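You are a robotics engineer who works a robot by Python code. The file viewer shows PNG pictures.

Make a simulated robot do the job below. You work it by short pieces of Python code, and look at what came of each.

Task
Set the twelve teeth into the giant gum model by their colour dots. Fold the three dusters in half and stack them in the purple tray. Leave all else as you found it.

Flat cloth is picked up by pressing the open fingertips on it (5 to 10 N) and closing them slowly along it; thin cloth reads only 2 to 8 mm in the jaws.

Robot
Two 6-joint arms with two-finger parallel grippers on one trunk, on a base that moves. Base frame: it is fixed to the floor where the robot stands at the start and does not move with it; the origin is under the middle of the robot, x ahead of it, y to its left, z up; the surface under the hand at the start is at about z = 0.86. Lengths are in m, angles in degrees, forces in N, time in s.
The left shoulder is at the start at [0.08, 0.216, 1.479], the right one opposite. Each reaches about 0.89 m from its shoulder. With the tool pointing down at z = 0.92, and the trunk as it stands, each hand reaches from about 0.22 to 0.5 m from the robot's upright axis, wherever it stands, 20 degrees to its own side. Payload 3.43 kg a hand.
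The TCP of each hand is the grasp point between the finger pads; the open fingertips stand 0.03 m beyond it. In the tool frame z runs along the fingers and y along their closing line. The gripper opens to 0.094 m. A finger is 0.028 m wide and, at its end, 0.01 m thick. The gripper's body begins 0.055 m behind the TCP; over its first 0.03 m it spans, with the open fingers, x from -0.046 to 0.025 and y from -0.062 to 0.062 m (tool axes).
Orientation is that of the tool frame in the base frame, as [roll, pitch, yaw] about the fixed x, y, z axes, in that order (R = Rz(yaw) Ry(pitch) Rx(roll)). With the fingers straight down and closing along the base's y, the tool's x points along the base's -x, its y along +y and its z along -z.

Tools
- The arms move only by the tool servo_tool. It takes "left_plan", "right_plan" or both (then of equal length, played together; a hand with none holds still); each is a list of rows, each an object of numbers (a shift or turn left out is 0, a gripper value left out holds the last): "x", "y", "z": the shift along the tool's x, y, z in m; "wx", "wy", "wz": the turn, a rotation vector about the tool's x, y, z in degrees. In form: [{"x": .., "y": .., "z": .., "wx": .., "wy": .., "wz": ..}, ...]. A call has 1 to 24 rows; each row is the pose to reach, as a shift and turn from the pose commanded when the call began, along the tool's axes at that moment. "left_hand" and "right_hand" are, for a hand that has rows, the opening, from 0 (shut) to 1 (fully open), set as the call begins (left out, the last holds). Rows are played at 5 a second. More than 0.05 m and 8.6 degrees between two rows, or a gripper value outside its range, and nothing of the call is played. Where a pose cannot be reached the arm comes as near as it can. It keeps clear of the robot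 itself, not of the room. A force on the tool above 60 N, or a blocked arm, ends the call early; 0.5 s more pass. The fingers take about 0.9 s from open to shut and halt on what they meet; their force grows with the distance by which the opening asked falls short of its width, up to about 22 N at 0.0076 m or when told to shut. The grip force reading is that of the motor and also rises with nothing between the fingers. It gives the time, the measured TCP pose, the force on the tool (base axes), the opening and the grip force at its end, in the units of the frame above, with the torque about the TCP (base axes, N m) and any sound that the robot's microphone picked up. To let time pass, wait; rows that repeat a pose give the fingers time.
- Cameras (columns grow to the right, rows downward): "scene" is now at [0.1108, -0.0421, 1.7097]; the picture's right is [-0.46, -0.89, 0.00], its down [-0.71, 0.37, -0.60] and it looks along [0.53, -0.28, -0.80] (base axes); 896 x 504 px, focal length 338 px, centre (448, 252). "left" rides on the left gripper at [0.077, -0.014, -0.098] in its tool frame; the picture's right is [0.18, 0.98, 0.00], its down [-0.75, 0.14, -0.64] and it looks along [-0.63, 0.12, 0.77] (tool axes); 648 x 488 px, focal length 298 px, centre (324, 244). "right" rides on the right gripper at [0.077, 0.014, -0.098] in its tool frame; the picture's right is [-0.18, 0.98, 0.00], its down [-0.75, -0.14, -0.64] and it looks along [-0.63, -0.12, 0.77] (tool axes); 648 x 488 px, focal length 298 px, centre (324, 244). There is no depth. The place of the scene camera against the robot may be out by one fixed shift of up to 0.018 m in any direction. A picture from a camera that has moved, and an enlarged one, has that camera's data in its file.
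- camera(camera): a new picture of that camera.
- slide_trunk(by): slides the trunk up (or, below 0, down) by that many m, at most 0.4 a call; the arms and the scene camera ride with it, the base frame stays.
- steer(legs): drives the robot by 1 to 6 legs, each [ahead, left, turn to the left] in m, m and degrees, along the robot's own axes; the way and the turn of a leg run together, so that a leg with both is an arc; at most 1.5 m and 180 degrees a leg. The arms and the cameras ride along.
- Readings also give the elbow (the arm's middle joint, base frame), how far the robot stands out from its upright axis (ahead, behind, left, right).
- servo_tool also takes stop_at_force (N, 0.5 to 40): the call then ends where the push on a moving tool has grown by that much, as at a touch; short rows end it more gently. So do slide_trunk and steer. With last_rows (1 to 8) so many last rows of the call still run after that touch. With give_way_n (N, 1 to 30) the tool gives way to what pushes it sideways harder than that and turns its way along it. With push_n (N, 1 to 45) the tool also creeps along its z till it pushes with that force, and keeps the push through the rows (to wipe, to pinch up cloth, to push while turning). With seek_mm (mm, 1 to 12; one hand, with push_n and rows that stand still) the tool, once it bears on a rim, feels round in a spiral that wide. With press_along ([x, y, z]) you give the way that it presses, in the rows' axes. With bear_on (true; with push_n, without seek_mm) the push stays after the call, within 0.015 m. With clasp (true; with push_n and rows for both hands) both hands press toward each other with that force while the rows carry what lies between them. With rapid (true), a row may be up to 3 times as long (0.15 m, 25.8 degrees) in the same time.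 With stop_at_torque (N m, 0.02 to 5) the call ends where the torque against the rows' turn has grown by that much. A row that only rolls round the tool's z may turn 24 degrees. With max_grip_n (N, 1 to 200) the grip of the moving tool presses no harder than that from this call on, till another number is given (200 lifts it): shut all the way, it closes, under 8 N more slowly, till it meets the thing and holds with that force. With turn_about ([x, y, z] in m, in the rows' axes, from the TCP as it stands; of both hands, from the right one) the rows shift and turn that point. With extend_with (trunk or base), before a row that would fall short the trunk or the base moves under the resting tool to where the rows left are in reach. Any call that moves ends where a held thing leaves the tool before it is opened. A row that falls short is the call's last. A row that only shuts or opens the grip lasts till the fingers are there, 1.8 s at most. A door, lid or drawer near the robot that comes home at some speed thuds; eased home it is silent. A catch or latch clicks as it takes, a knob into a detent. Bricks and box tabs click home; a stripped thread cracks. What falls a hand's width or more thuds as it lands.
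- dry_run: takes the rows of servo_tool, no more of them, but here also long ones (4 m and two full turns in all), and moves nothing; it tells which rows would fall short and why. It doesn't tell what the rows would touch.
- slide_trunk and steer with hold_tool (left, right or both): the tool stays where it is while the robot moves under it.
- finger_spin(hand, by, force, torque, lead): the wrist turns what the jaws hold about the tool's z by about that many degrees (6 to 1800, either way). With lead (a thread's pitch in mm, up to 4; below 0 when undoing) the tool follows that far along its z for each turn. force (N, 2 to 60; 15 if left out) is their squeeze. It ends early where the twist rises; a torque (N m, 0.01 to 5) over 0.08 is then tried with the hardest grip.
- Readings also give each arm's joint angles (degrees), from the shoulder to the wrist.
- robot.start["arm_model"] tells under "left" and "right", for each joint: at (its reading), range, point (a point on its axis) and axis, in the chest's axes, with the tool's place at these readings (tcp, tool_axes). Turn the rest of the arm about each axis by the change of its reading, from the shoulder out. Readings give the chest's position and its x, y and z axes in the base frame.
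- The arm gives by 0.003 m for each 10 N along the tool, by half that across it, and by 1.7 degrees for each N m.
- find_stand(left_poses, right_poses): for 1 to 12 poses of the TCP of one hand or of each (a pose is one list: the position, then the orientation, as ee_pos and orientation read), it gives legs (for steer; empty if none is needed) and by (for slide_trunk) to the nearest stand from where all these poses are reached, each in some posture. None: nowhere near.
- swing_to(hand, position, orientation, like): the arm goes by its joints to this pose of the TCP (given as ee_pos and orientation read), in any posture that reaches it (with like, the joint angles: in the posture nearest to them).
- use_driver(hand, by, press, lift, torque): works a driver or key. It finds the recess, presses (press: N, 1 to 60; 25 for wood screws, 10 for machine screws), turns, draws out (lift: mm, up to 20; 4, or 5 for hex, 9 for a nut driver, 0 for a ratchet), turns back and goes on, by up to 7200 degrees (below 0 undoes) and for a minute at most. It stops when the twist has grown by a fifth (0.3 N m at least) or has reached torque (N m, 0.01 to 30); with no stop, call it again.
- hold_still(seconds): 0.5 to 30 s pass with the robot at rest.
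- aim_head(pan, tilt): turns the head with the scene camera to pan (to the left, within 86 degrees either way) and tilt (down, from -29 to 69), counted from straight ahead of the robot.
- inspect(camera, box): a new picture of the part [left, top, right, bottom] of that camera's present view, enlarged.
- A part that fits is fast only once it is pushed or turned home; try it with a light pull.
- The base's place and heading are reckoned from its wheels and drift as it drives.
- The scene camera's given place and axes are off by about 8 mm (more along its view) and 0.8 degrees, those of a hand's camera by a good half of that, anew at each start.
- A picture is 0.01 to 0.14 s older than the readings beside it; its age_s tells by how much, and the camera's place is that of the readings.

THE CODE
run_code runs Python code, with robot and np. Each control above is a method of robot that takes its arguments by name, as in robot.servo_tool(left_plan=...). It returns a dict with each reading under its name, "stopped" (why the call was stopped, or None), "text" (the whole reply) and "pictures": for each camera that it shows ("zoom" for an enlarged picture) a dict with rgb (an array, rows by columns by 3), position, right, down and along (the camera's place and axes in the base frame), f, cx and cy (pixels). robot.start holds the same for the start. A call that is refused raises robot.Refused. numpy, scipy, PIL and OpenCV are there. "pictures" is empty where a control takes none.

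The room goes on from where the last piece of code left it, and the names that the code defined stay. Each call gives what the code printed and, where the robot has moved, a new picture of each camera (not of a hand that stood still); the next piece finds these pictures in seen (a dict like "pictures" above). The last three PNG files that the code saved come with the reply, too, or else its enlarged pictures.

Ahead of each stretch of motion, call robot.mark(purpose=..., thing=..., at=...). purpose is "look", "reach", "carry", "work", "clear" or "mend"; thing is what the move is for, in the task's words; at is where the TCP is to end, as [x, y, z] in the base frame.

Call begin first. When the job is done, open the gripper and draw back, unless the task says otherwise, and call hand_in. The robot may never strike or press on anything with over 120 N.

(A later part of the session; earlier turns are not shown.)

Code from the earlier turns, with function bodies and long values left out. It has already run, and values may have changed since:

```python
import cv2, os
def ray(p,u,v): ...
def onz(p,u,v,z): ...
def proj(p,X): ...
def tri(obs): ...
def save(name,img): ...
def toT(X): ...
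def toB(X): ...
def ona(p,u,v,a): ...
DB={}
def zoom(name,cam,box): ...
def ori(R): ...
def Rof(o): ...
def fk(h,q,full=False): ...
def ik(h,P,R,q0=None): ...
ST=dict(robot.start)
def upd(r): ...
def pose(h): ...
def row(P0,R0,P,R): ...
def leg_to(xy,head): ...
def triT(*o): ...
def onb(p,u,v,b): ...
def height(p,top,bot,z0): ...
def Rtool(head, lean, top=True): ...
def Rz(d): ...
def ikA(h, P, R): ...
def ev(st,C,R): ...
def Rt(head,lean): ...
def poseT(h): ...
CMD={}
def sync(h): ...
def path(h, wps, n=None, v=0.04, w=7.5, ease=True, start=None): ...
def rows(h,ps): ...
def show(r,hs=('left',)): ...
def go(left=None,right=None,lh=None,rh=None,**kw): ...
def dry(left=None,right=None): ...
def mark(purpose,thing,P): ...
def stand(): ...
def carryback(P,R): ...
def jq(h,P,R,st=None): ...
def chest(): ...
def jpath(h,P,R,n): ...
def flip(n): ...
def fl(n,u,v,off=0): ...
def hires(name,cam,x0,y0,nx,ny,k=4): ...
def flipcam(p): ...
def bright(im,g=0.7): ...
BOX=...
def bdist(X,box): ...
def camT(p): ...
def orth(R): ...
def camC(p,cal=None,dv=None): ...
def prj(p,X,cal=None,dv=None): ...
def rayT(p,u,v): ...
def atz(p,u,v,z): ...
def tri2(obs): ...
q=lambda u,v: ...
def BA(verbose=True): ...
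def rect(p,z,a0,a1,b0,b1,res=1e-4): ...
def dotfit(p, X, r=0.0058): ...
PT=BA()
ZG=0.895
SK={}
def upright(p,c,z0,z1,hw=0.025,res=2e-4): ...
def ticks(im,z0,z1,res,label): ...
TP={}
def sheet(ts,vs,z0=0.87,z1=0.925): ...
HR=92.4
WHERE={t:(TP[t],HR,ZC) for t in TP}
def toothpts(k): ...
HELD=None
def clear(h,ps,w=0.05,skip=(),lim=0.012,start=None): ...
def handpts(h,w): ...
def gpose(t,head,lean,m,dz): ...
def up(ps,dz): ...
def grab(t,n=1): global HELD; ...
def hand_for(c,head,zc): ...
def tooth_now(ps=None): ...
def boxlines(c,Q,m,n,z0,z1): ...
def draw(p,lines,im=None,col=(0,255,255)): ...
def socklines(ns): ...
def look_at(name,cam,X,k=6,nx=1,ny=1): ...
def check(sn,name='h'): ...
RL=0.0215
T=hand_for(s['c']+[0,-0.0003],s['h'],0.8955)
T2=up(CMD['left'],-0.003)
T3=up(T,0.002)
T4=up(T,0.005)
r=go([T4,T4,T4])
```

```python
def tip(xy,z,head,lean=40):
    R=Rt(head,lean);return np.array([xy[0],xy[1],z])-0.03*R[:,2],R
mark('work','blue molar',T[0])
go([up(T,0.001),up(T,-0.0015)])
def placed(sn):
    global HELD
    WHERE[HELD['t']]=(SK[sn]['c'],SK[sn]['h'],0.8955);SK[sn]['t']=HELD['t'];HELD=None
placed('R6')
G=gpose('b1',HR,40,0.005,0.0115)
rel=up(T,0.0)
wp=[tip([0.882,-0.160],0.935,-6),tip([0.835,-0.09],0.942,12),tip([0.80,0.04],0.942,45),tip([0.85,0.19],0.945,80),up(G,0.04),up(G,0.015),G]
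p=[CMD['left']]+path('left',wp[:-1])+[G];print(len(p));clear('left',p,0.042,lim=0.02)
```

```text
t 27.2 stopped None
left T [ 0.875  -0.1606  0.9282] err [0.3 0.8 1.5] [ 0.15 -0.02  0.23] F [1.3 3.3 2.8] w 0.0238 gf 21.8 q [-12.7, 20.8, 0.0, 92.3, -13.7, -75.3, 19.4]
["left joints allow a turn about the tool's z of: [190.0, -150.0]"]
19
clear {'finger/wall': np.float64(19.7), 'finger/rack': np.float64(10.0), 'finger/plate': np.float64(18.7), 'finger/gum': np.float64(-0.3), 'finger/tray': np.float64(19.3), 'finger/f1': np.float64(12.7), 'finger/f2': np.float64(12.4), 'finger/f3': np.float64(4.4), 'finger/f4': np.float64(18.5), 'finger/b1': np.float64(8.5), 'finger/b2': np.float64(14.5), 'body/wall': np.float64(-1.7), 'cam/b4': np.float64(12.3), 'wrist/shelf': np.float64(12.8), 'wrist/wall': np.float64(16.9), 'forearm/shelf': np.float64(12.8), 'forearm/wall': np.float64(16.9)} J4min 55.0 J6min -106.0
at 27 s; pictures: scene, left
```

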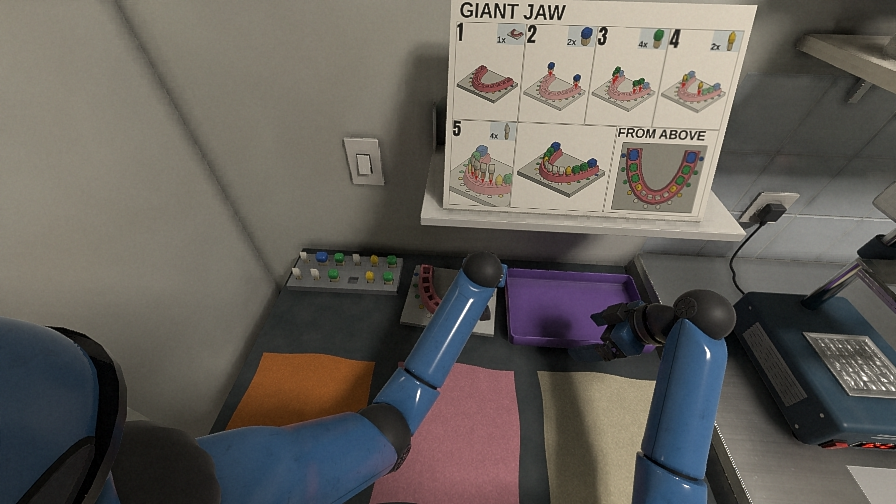

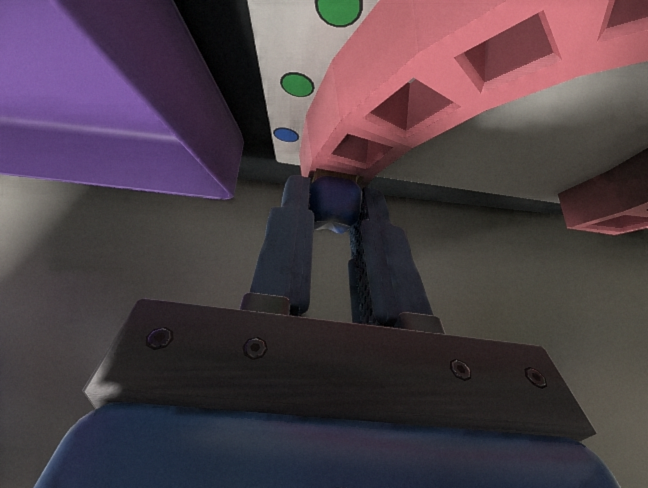

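```python
for n in DB:
    if n[0]=='s':DB[n]['cam']='scene'
print('table back',atz(DB['s3'],112,73,0.861),atz(DB['s3'],400,87,0.861),atz(DB['l5'],1105,295,0.861),atz(DB['l5'],1250,520,0.861),atz(DB['l3'],1300,225,0.861),atz(DB['l4'],*q(1458,540),0.861))
for nm,o in dict(swBR=dict(s1_shelfL=(228,234),s2_shelfL=(257,297)),swTL=dict(s1_shelfL=(42,18),s2_shelfL=(40,17)),rocker=dict(s1_shelfL=(166,186),s2_shelfL=(185,230)),shT=dict(s1_shelfL=(426,426),s2_shelfL=(480,414)),shB=dict(s1_shelfL=(427,460),s2_shelfL=(481,457)),gum=dict(s1_rack=(790,229),s2_gum=(279,90)),rFR=dict(s1_rack=(671,358),s2_gum=(146,229))).items():print(nm,tri2(o))
print('gum from s2 on plane',atz(DB['s2_gum'],279,90,0.895),atz(DB['s1_rack'],790,229,0.895),'now',PT['gLo'])
zoom('s6_sw','scene',[300,120,450,205])['cam']='scene'
print('shelf s2+s3',tri2(dict(s2_shelfL=(480,414),s3_sh=(123,277))),tri2(dict(s1_shelfL=(426,426),s3_sh=(123,277))),tri2(dict(s1_shelfL=(427,460),s3_sh=(127,323))))
```

```text
table back [0.9706 0.3545 0.861 ] [0.9794 0.1468 0.861 ] [0.9732 0.3539 0.861 ] [0.9766 0.2529 0.861 ] [ 0.9821 -0.0497  0.861 ] [0.9815 0.0404 0.861 ]
swBR [0.9798 0.0895 1.093 ]
swTL [0.9797 0.1633 1.2083]
rocker [0.9676 0.1135 1.1292]
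shT [ 0.753  -0.0339  1.197 ]
shB [ 0.7469 -0.0348  1.1855]
gum [ 0.9132 -0.0012  0.897 ]
rFR [0.8408 0.0523 0.8719]
gum from s2 on plane [ 0.9153 -0.0004  0.895 ] [ 0.915  -0.0015  0.895 ] now [0.9154 0.0014 0.8947]
shelf s2+s3 [ 0.7492 -0.0332  1.2   ] [ 0.7412 -0.0349  1.2079] [ 0.7371 -0.0358  1.1949]
at 27 s; pictures: 124_zoom.png
```

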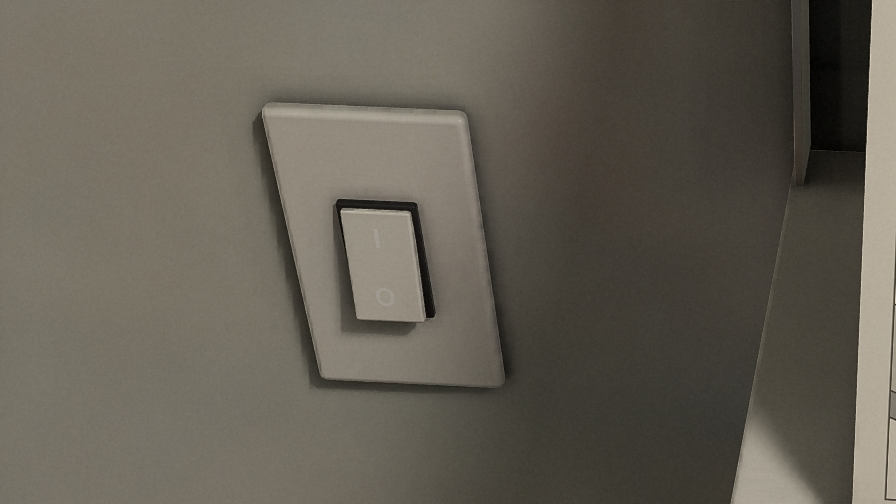

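```python
p=flipcam(dict(seen['left'],cam='left'));P,R=poseT('left')
def intool(u,v,axis,val):
    o,d=rayT(p,648-u,488-v);o=R.T@(o-P);d=R.T@d;return o+d*(val-o[axis])/d[axis]
for uv in[(140,299),(545,347),(83,390),(596,432),(35,488),(622,488),(100,407),(570,440)]:print(uv,intool(*uv,0,0.025),intool(*uv,2,-0.055),intool(*uv,0,0.02))
r=robot.inspect(camera='scene',box=[560,280,740,380]);DB['s6_rh']=dict(r['pictures']['zoom'],cam='scene')
P,R=poseT('right');hp=handpts('right',0.094);im=np.ascontiguousarray(bright(DB['s6_rh']['rgb']))
im=draw(DB['s6_rh'],boxlines(P+R@[-0.0105,0,0],R,0.071,0.124,-0.085,-0.055),im)
for x in hp['wrist'].tolist()+hp['cam'].tolist():
    X=P+R@x[:3];uv=prj(DB['s6_rh'],X);o,Rc=camC(DB['s6_rh']);cv2.circle(im,tuple(np.round(uv).astype(int)),int(x[3]/np.linalg.norm(X-o)*DB['s6_rh']['f']*1.08),(255,255,0),1)
save('a.png',im)
```

```text
(140, 299) [ 0.025  -0.0465 -0.0565] [ 0.0229 -0.0476 -0.055 ] [ 0.02   -0.0491 -0.0529]
(545, 347) [ 0.025   0.0461 -0.0565] [ 0.0229  0.0486 -0.055 ] [ 0.02    0.0521 -0.0529]
(83, 390) [ 0.025  -0.0468 -0.0748] [-0.0261 -0.0736 -0.055 ] [ 0.02   -0.0494 -0.0729]
(596, 432) [ 0.025   0.0457 -0.0747] [-0.0256  0.1056 -0.055 ] [ 0.02    0.0516 -0.0728]
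(35, 488) [ 0.025  -0.0454 -0.0869] [-0.1687 -0.1422 -0.055 ] [ 0.02   -0.0479 -0.0861]
(622, 488) [ 0.025   0.0439 -0.0834] [-0.098   0.1857 -0.055 ] [ 0.02    0.0497 -0.0822]
(100, 407) [ 0.025  -0.043  -0.0771] [-0.0386 -0.072  -0.055 ] [ 0.02   -0.0453 -0.0753]
(570, 440) [ 0.025   0.0387 -0.0765] [-0.0352  0.1023 -0.055 ] [ 0.02    0.044  -0.0747]
at 27 s; pictures: a.png
```

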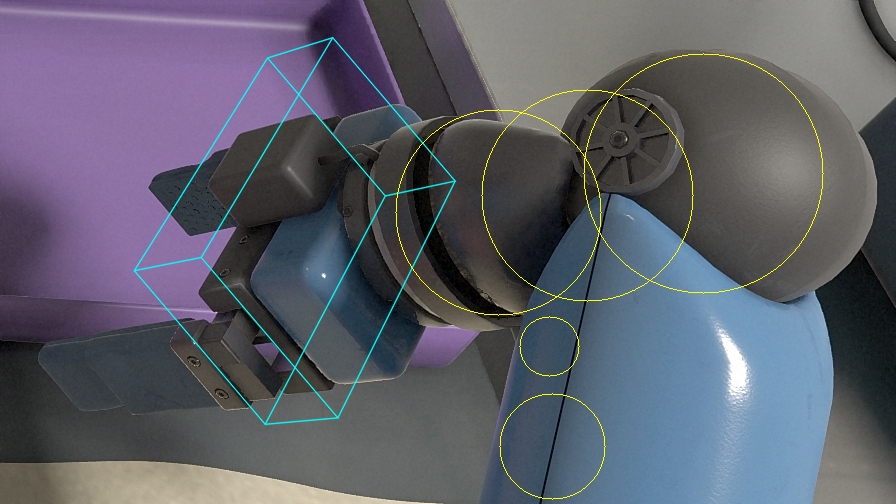

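```python
def ball(p,pts,W):
    D=np.array([rayT(p,*uv)[1] for uv in pts]);D/=np.linalg.norm(D,axis=1)[:,None];o=camC(p)[0]
    x=np.linalg.lstsq(D,np.ones(len(D)),rcond=None)[0];ang=np.arccos(1/np.linalg.norm(x));x/=np.linalg.norm(x);d=(W-o)@x
    print('radius',d*np.sin(ang),'offset of centre',o+x*d-W,'fit',np.round((np.arccos(D@x)-ang)*d*1000,1),'view',x)
P,R=poseT('right');ball(DB['s6_rh'],[(700,49),(780,65),(845,112),(875,170),(868,235),(830,285),(620,65)],P-0.205*R[:,2])
P,R=DB['l3']['tcp'];ball(DB['s3'],[(655,111),(610,122),(575,145),(700,128),(738,165),(751,205),(552,200)],P-0.205*R[:,2])
print(jq('right',*poseT('right')),jq('left',*DB['l3']['tcp'],stand()))
```

```text
radius 0.038484453638083595 offset of centre [-0.0016 -0.001  -0.0003] fit [-0.2  0.2  0.1  0.  -0.4  0.2  0.1] view [ 0.4973 -0.5624 -0.6606]
radius 0.03702287120159849 offset of centre [-0.001   0.0009 -0.0007] fit [ 0.6 -0.3  0.5 -0.8 -0.1  0.4 -0.3] view [ 0.6213  0.0749 -0.78  ]
(array([  -1.,   20.,  104.,   31., -110.,  -57.]), array([ 0.3718, -0.3875,  0.994 ]), array([ 0.6447, -0.465 ,  1.1412])) (array([ -10.,   10.,  125.,   12., -108.,  -19.]), array([0.4152, 0.0324, 0.9693]), array([ 0.6436, -0.0741,  1.1659]))
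at 27 s; pictures: none, as the robot has not moved
```

```python
BOX.update(switch=((0.963,0.085,1.09),(1.0,0.168,1.21)),shelf=((0.742,-0.57,1.18),(1.0,-0.03,1.6)))
_hp=handpts
def handpts(h,w):
    o=_hp(h,w);hw=max(0.048,w/2+0.016);o['body'][:,1]*=hw/0.062;o['wrist'][:,3]=[0.040,0.037,0.037];return o
G=gpose('b1',HR-4,40,0.005,0.0115)
wp=[tip([0.882,-0.160],0.935,-6),tip([0.835,-0.09],0.941,12),tip([0.80,0.04],0.941,45),tip([0.85,0.19],0.944,78),up(G,0.04),up(G,0.015),G]
p=[CMD['left']]+path('left',wp[:-1])+[G];print(len(p));clear('left',p,0.042,lim=0.02)
mark('clear','blue molar',wp[0][0]);go(p[:1],lh=0.45)
mark('reach','second blue molar',G[0]);go(p[1:])
def seat(sn,v):
    pv=look_at('seat'+sn,v,np.r_[SK[sn]['c'],0.905],6);return ticks(upright(pv,SK[sn]['c'],0.885,0.93,0.02,1e-4)[0],0.885,0.93,1e-4,sn)
save('a.png',np.hstack([seat('R6','right'),seat('R6','scene')]))
```

```text
19
clear {'finger/rack': np.float64(10.0), 'finger/plate': np.float64(18.7), 'finger/gum': np.float64(-0.3), 'finger/tray': np.float64(19.3), 'finger/f1': np.float64(11.7), 'finger/f2': np.float64(13.2), 'finger/f3': np.float64(4.3), 'finger/f4': np.float64(17.5), 'finger/b1': np.float64(7.5), 'finger/b2': np.float64(12.4), 'body/wall': np.float64(17.5), 'cam/b4': np.float64(11.7), 'wrist/shelf': np.float64(17.9), 'wrist/switch': np.float64(17.1), 'forearm/shelf': np.float64(15.9), 'forearm/switch': np.float64(15.1)} J4min 59.0 J6min -105.0
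t 28.2 stopped None
left T [ 0.8748 -0.1614  0.9263] err [-0.   0.  -0.4] [ 0.14 -0.12 -0.27] F [0.2 0.2 0.5] w 0.0428 gf 0.1 q [-12.6, 20.6, 0.0, 92.3, -13.3, -74.9, 18.9]
["left joints allow a turn about the tool's z of: [190.0, -150.0]"]
t 32.2 stopped None
left T [0.9097 0.2542 0.9223] err [0.2 0.6 0.3] [ 0.3  -0.01  0.1 ] F [-0.3  0.2 -0.9] w 0.0428 gf 0.1 q [19.8, 39.9, 0.0, 59.1, -40.0, -92.8, 79.4]
["left joints allow a turn about the tool's z of: [250.0, -90.0]"]
at 32 s; pictures: scene, left, a.png
```

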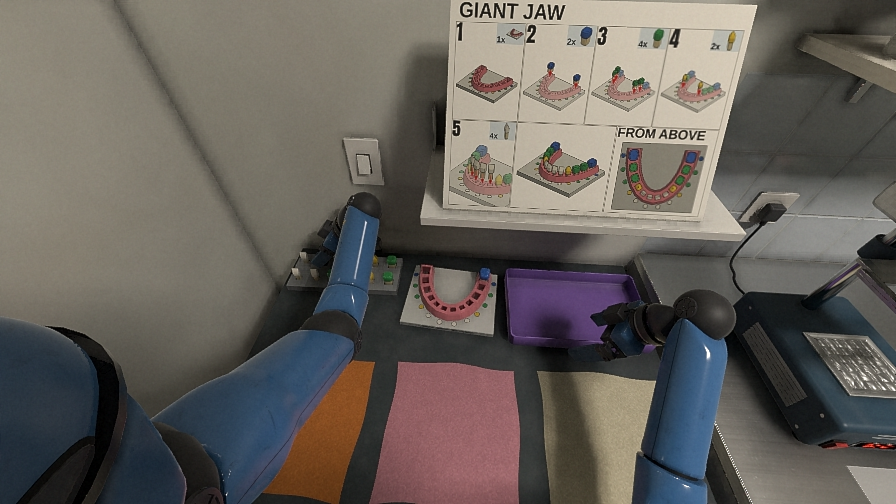

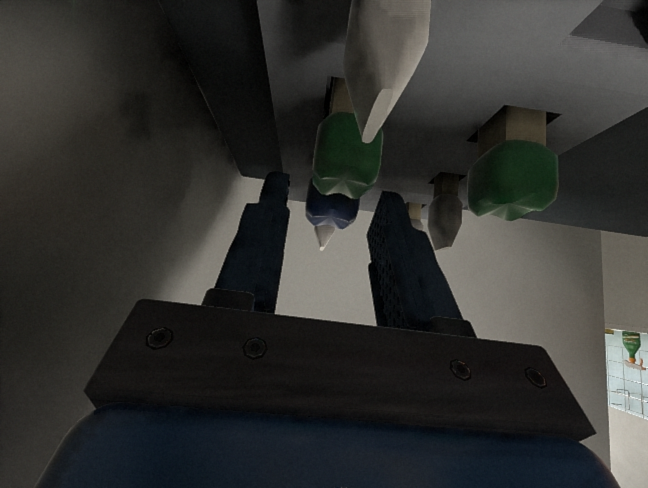

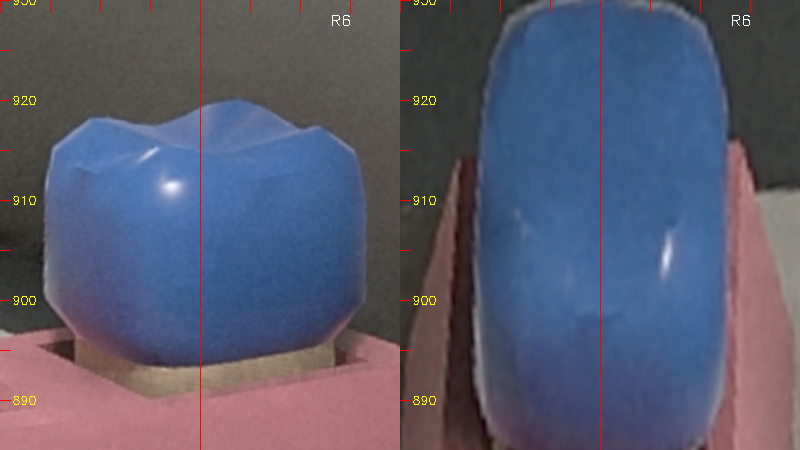

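```python
def hang(): 
    P,Q=tooth_now(CMD['left']);return P[:2],np.degrees(np.arctan2(Q[1,0],Q[0,0])),P[2]
def carry_plan(sn,vias,lift=0.04,dh=0.005):
    c,h,z=hang();s=SK[sn];ZH=ZG+RL+dh
    w0=(CMD['left'][0]+[0,0,0.02],CMD['left'][1])
    wp=[(CMD['left'][0]+[0,0,lift],CMD['left'][1])]+[hand_for(v[:2],v[2],v[3]) for v in vias]+[hand_for(s['c'],s['h'],ZH+0.005)]
    p=path('left',[w0],n=2,ease=False)+path('left',wp,start=w0)+[hand_for(s['c'],s['h'],ZH)]
    print(len(p));clear('left',p[2:],ST['left_gripper_width'],lim=0.016,start=p[1]);return p
grab('b1')
p=carry_plan('L6',[(0.86,0.225,76,0.942),(0.81,0.15,58,0.933),(0.82,0.06,32,0.929),(0.865,0.005,10,0.927)],lift=0.052);dry(p)
```

```text
t 33.1 stopped None
left T [0.9093 0.2541 0.9222] err [-0.2  0.5  0.2] [0.2  0.07 0.16] F [-0.8  0.2 -1.8] w 0.0238 gf 21.8 q [19.8, 39.9, 0.0, 59.1, -40.0, -92.9, 79.3]
["left joints allow a turn about the tool's z of: [250.0, -90.0]"]
held [0.0119 0.     0.0354] side offset mm -0.3
17
clear {'forearm/switch': np.float64(15.1), 'held/rack': np.float64(10.9), 'held/gum': np.float64(5.0), 'held/f1': np.float64(11.0), 'held/f2': np.float64(8.2), 'held/f5': np.float64(15.6), 'held/b2': np.float64(11.5)} J4min 63.0 J6min -102.0
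every row is in reach
at 33 s; pictures: scene, left
```

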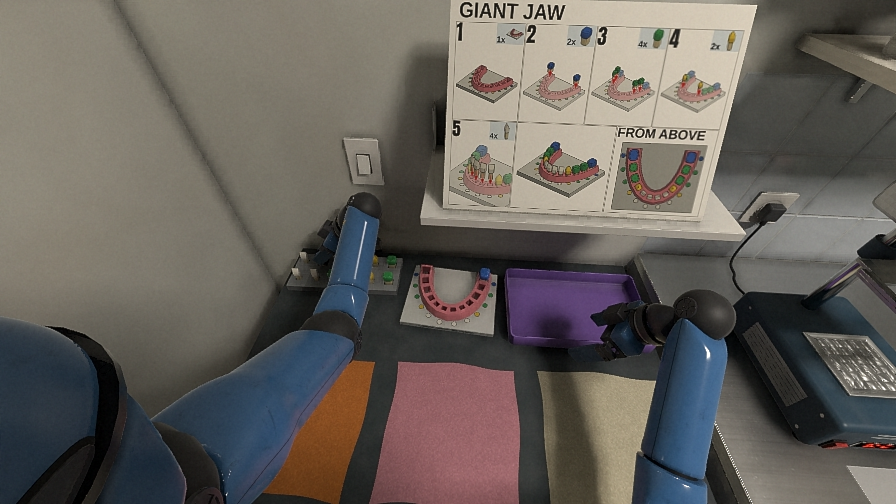

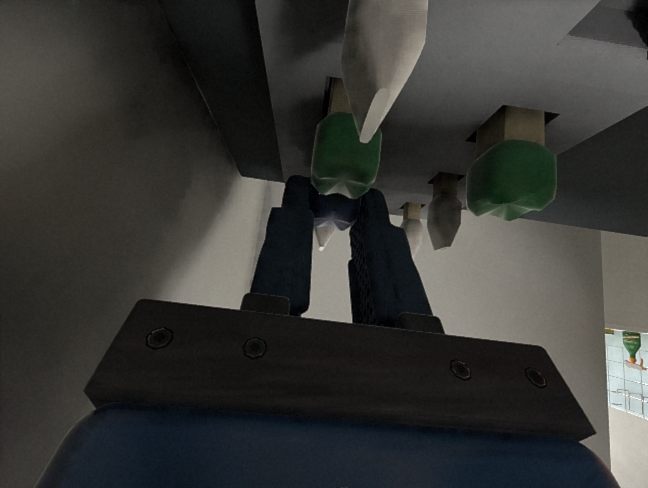

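```python
mark('carry','second blue molar',hand_for(SK['L6']['c'],SK['L6']['h'],0.8955)[0]);go(p);check('L6')
```

```text
t 36.9 stopped None
left T [ 0.8827 -0.0136  0.9566] err [-0.3 -0.5  0.4] [0.23 0.01 0.05] F [-0.9 -1.  -1.5] w 0.0238 gf 21.7 q [2.7, 16.8, 0.0, 103.7, -9.3, -81.3, 12.1]
["left joints allow a turn about the tool's z of: [180.0, -160.0]"]
tooth at [ 0.8965 -0.0131  0.9219] socket [ 0.8968 -0.0127] root over gum mm 5.4
at 37 s; pictures: scene, left, a.png, b.png
```

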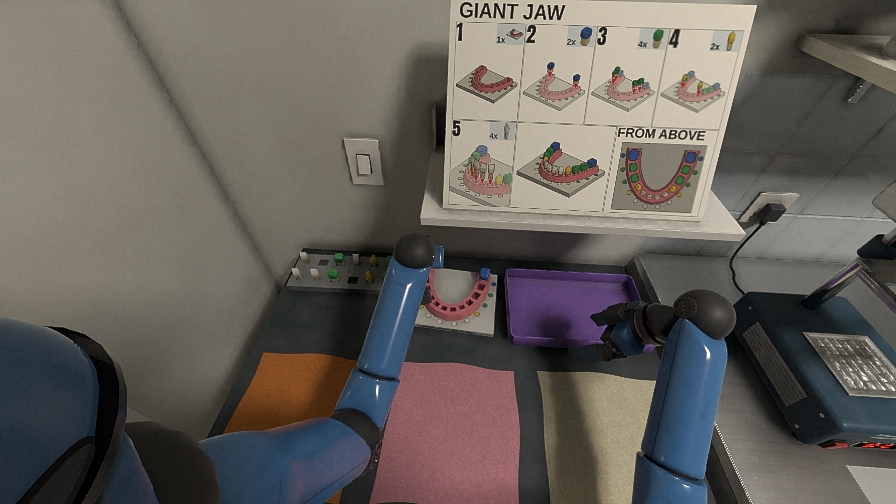

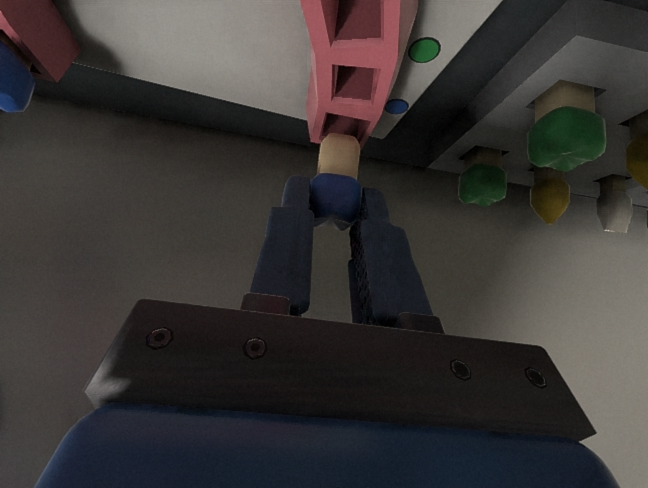

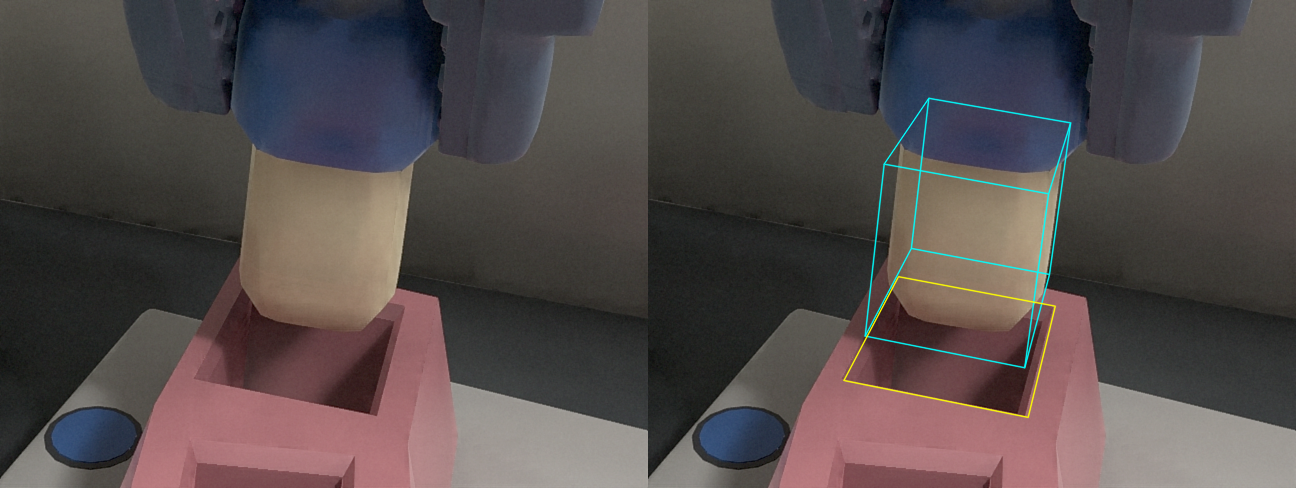

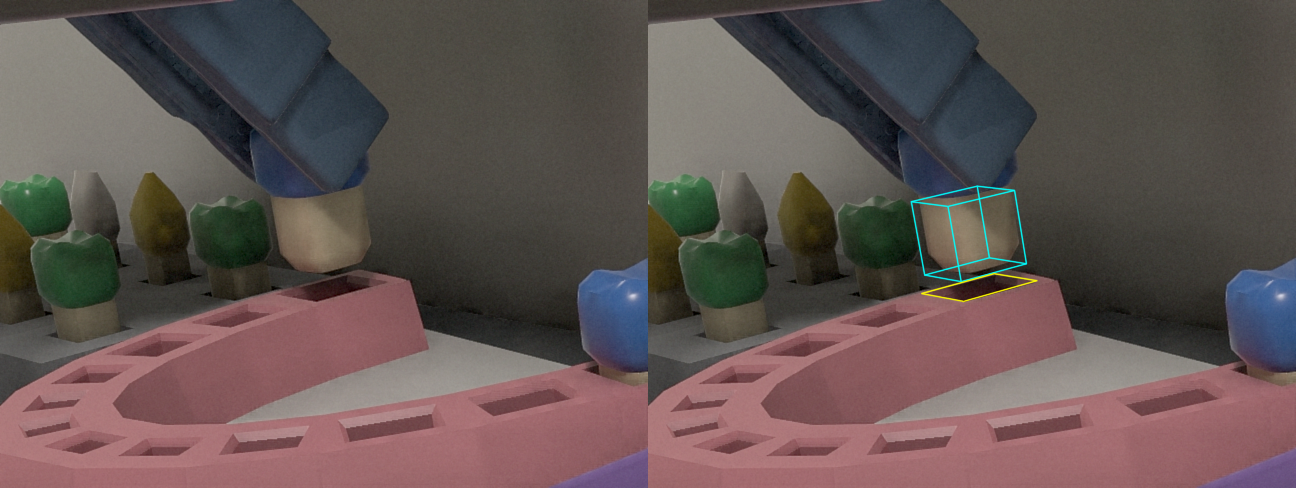

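```python
s=SK['L6'];T=hand_for(s['c'],s['h'],0.8955)
p=path('left',[T],n=5,ease=False)+[up(T,-0.003),up(T,-0.006),up(T,-0.009)]
r=go(p,stop_at_force=12);print(tooth_now()[0]);check('L6')
```

```text
t 39.3 stopped stopped in row 8 (left hand): the force on the tool changed by as much as was asked; the commanded pose now lies on the row's line, as far along as the tool got
left T [ 0.883  -0.0127  0.9294] err [-0.   0.4  8.2] [ 0.17 -0.5   0.19] F [0.8 0.3 2.5] w 0.0235 gf 22.3 q [2.9, 15.1, 0.0, 100.8, -9.4, -76.3, 12.8]
["left joints allow a turn about the tool's z of: [180.0, -160.0]", "stopped in row 8 (left hand): the force on the tool changed by as much as was asked; the commanded pose now lies on the row's line, as far along as the tool got"]
[ 0.8971 -0.0121  0.8948]
tooth at [ 0.8971 -0.0121  0.8948] socket [ 0.8968 -0.0127] root over gum mm -21.7
at 39 s; pictures: scene, left, a.png, b.png
```

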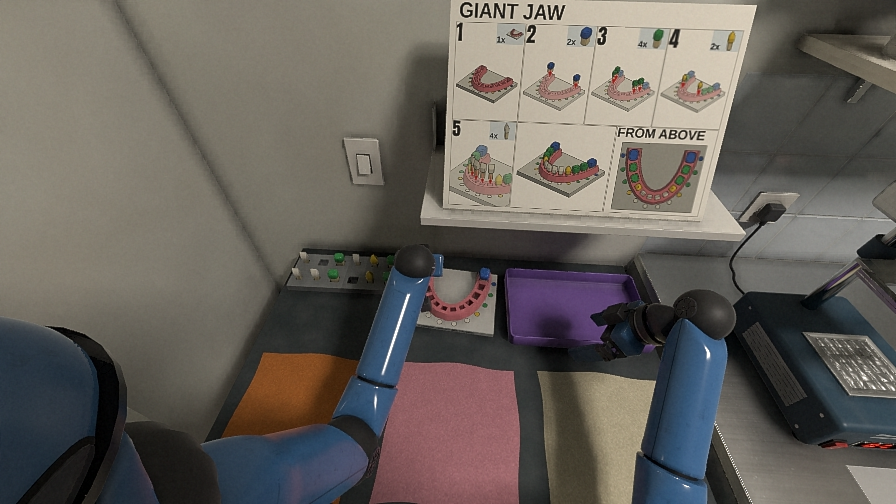

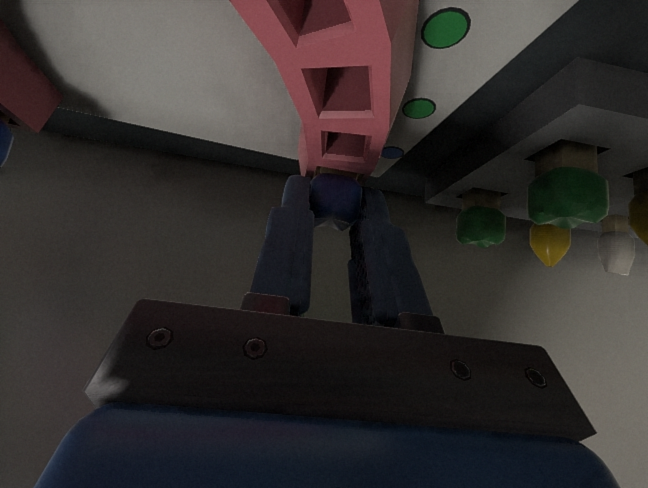

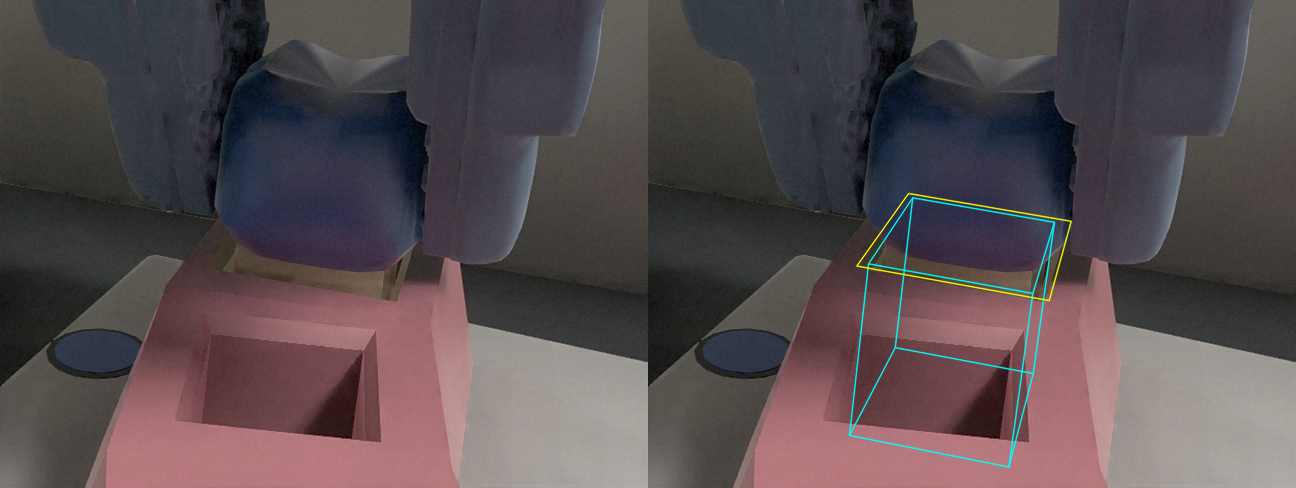

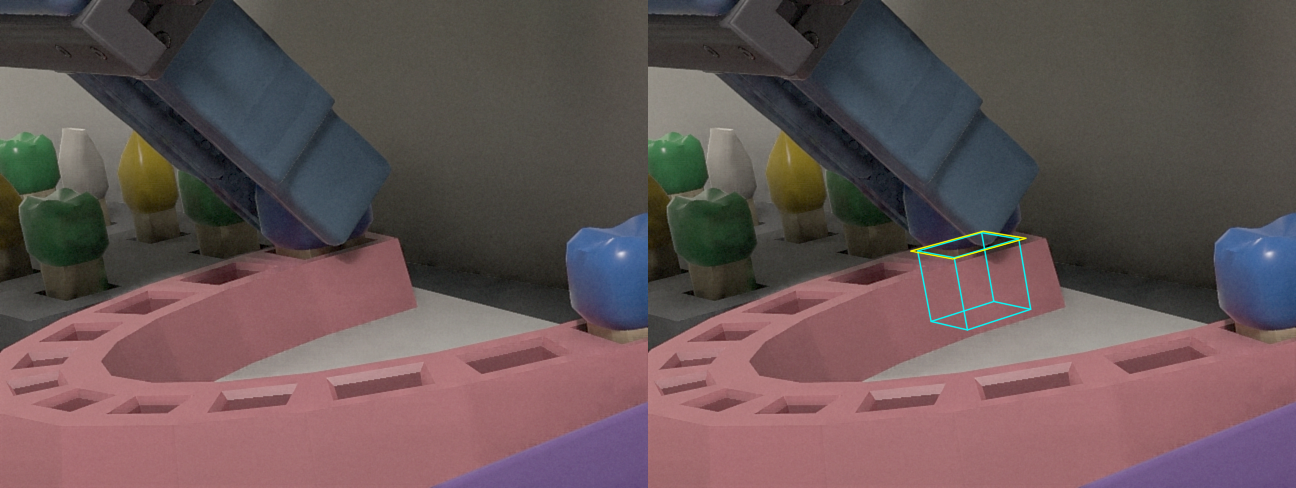

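```python
def release(sn,thing,opening):
    sync('left');mark('clear',thing,CMD['left'][0]+[0,0,0.03]);go([CMD['left']],lh=opening);sync('left');placed(sn)
def reach_plan(G,vias,w,rise=0.032,back=0.008,over=0.04):
    P,R=CMD['left'];d=R[:,2]*[1,1,0];d=d/np.linalg.norm(d)
    wp=[(P+[0,0,rise]-d*back,R)]+[tip(v[:2],*v[2:]) for v in vias]+[up(G,over),up(G,0.012)]
    p=path('left',wp)+[G];print(len(p));clear('left',p,w,lim=0.016);return p
release('L6','second blue molar',0.40)
G=gpose('f5',HR,40,0.003,0.0105)
p=reach_plan(G,[(0.875,0.04,0.94,45)],0.038,over=0.038);dry(p)
```

```text
t 40.2 stopped None
left T [ 0.8833 -0.0128  0.9281] err [ 0.3 -0.1 -1.3] [-0.09  0.6  -0.06] F [0.6 0.3 0.2] w 0.0377 gf 0.0 q [2.9, 15.3, 0.0, 100.6, -9.2, -76.7, 12.8]
["left joints allow a turn about the tool's z of: [180.0, -160.0]"]
16
clear {'finger/rack': np.float64(9.0), 'finger/gum': np.float64(6.3), 'finger/f5': np.float64(8.5), 'finger/b1': np.float64(5.5), 'finger/b5': np.float64(11.8)} J4min 67.0 J6min -114.0
every row is in reach
at 40 s; pictures: scene, left
```

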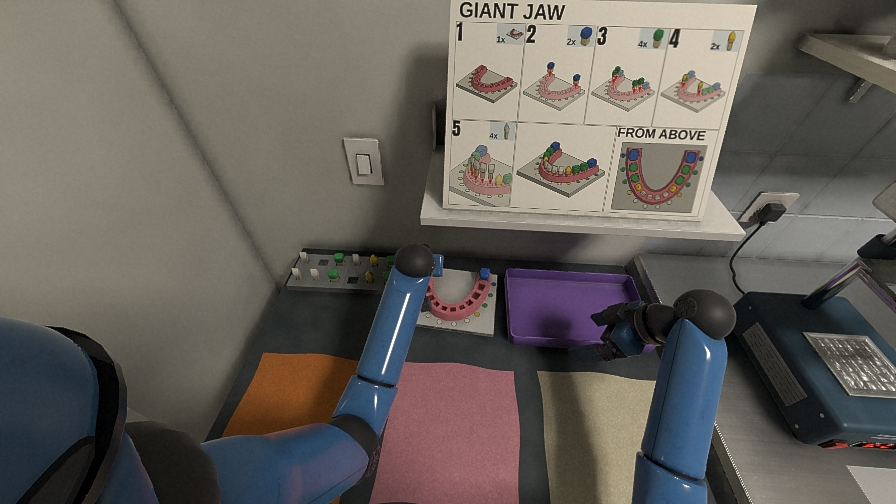

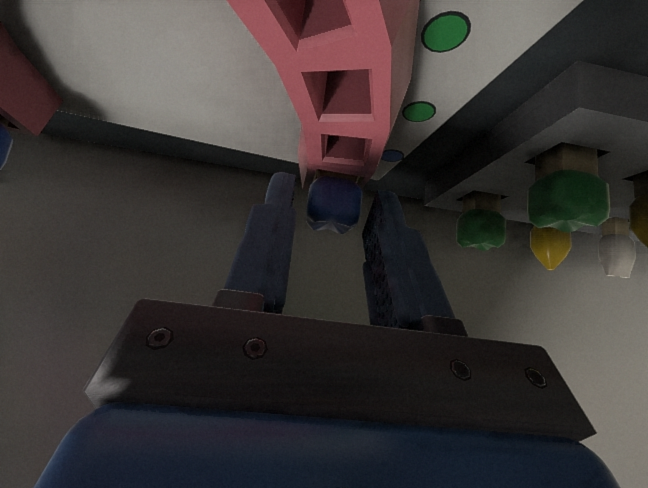

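```python
G=gpose('f5',HR-4,40,0.003,0.0105)
p=reach_plan(G,[(0.875,0.04,0.94,45)],0.038,over=0.037)
mark('reach','green tooth',G[0]);go(p)
grab('f5')
p=carry_plan('R5',[(0.825,0.045,62,0.929),(0.81,-0.03,32,0.929),(0.83,-0.11,0,0.928)],lift=0.034);dry(p)
```

```text
15
clear {'finger/rack': np.float64(9.0), 'finger/gum': np.float64(6.4), 'finger/f5': np.float64(7.7), 'finger/b1': np.float64(5.6), 'finger/b5': np.float64(13.5)} J4min 70.0 J6min -112.0
t 43.7 stopped None
left T [0.8613 0.0629 0.9211] err [-0.1  0.1  0.1] [ 0.1  -0.16 -0.13] F [ 1.1 -0.1 -0.3] w 0.0377 gf 0.0 q [-0.1, 33.5, 0.0, 70.4, -41.6, -109.0, 91.1]
["left joints allow a turn about the tool's z of: [260.0, -80.0]"]
t 44.6 stopped None
left T [0.8615 0.0628 0.9212] err [0.2 0.  0.2] [ 0.09 -0.23 -0.09] F [ 2.3  0.  -0.7] w 0.0197 gf 21.6 q [-0.1, 33.4, 0.0, 70.5, -41.6, -108.9, 91.1]
["left joints allow a turn about the tool's z of: [260.0, -80.0]"]
held [0.0093 0.     0.0363] side offset mm 0.3
19
clear {'held/rack': np.float64(9.3), 'held/gum': np.float64(5.0), 'held/f3': np.float64(8.0)} J4min 74.0 J6min -113.0
every row is in reach
at 45 s; pictures: scene, left
```

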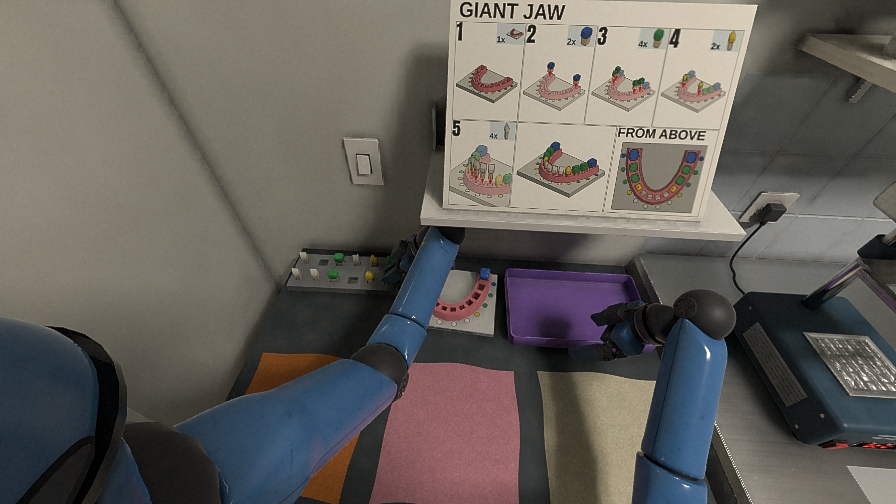

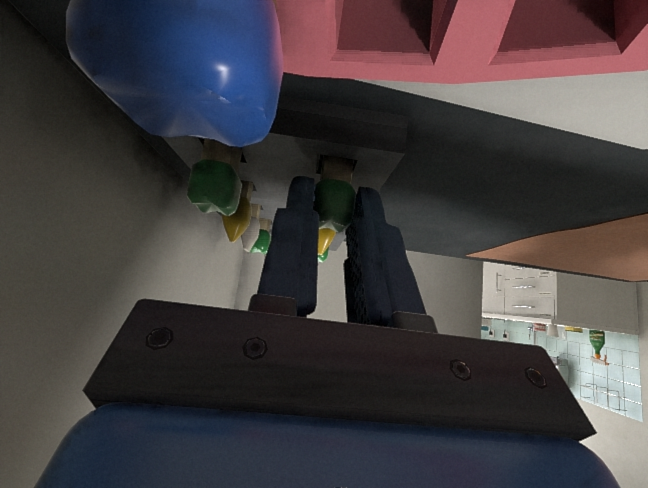

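```python
def carry(p,sn,thing):
    mark('carry',thing,hand_for(SK[sn]['c'],SK[sn]['h'],0.8955)[0]);go(p);check(sn)
carry(p,'R5','green tooth')
```

```text
t 45.7 stopped stopped in row 4 (left hand): the held thing left the tool; the commanded pose is now the measured one
left T [0.8508 0.055  0.9575] err [  9.3 205.9   2.3] [-0.49 -0.04 99.61] F [ 1.   2.6 -3.7] w 0.0 gf 16.7 q [-1.4, 31.0, 0.0, 81.2, -43.3, -112.1, 81.8]
["left joints allow a turn about the tool's z of: [250.0, -90.0]", 'stopped in row 4 (left hand): the held thing left the tool; the commanded pose is now the measured one']
tooth at [0.8532 0.071  0.9237] socket [ 0.857  -0.1557] root over gum mm 7.2
at 46 s; pictures: scene, left, a.png, b.png
```

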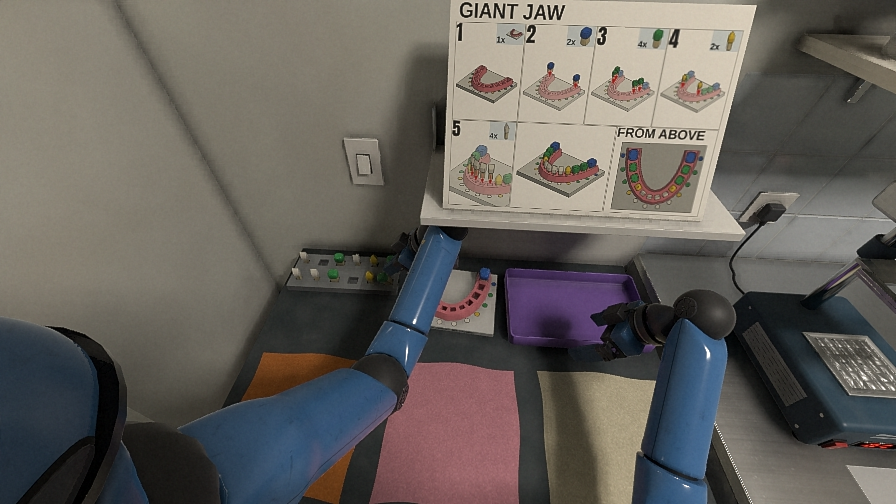

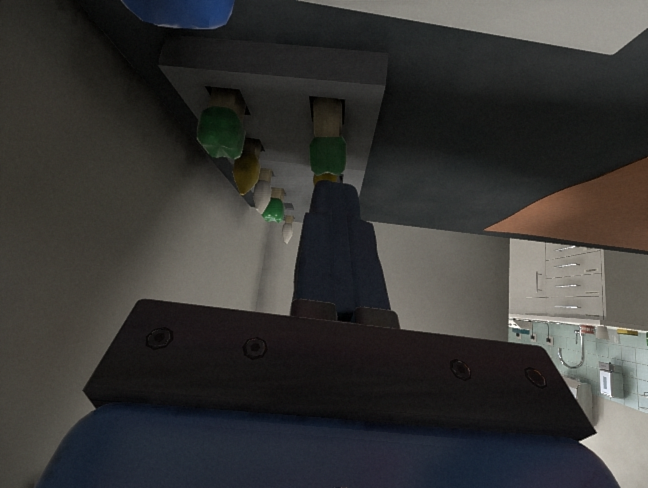

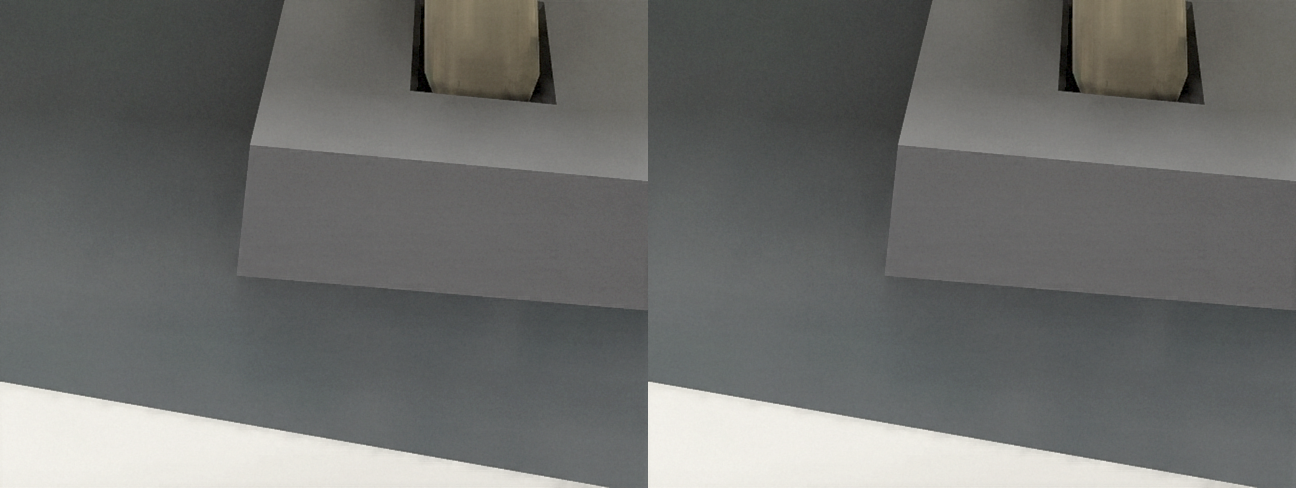

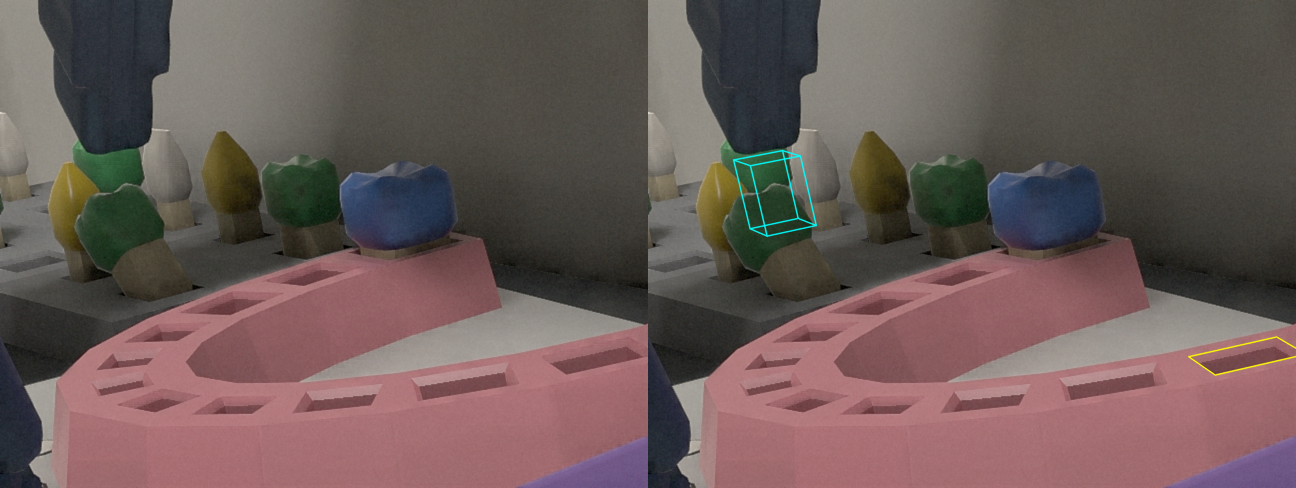

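```python
sync('left');HELD=None
X=np.r_[TP['f5'],0.9]
a=look_at('m1l','left',X,4);b=look_at('m1r','right',X,6);c=look_at('m1s','scene',X,6)
save('a.png',bright(a['rgb']));save('b.png',bright(cv2.resize(b['rgb'][120:400,180:480],None,fx=3,fy=3,interpolation=cv2.INTER_CUBIC)));save('c.png',bright(c['rgb']))
print('rack corner check',prj(DB['hl'],PT['rFRt']),'seen (250,145)')
```

```text
rack corner check [228.4276 133.4639] seen (250,145)
at 46 s; pictures: a.png, b.png, c.png
```

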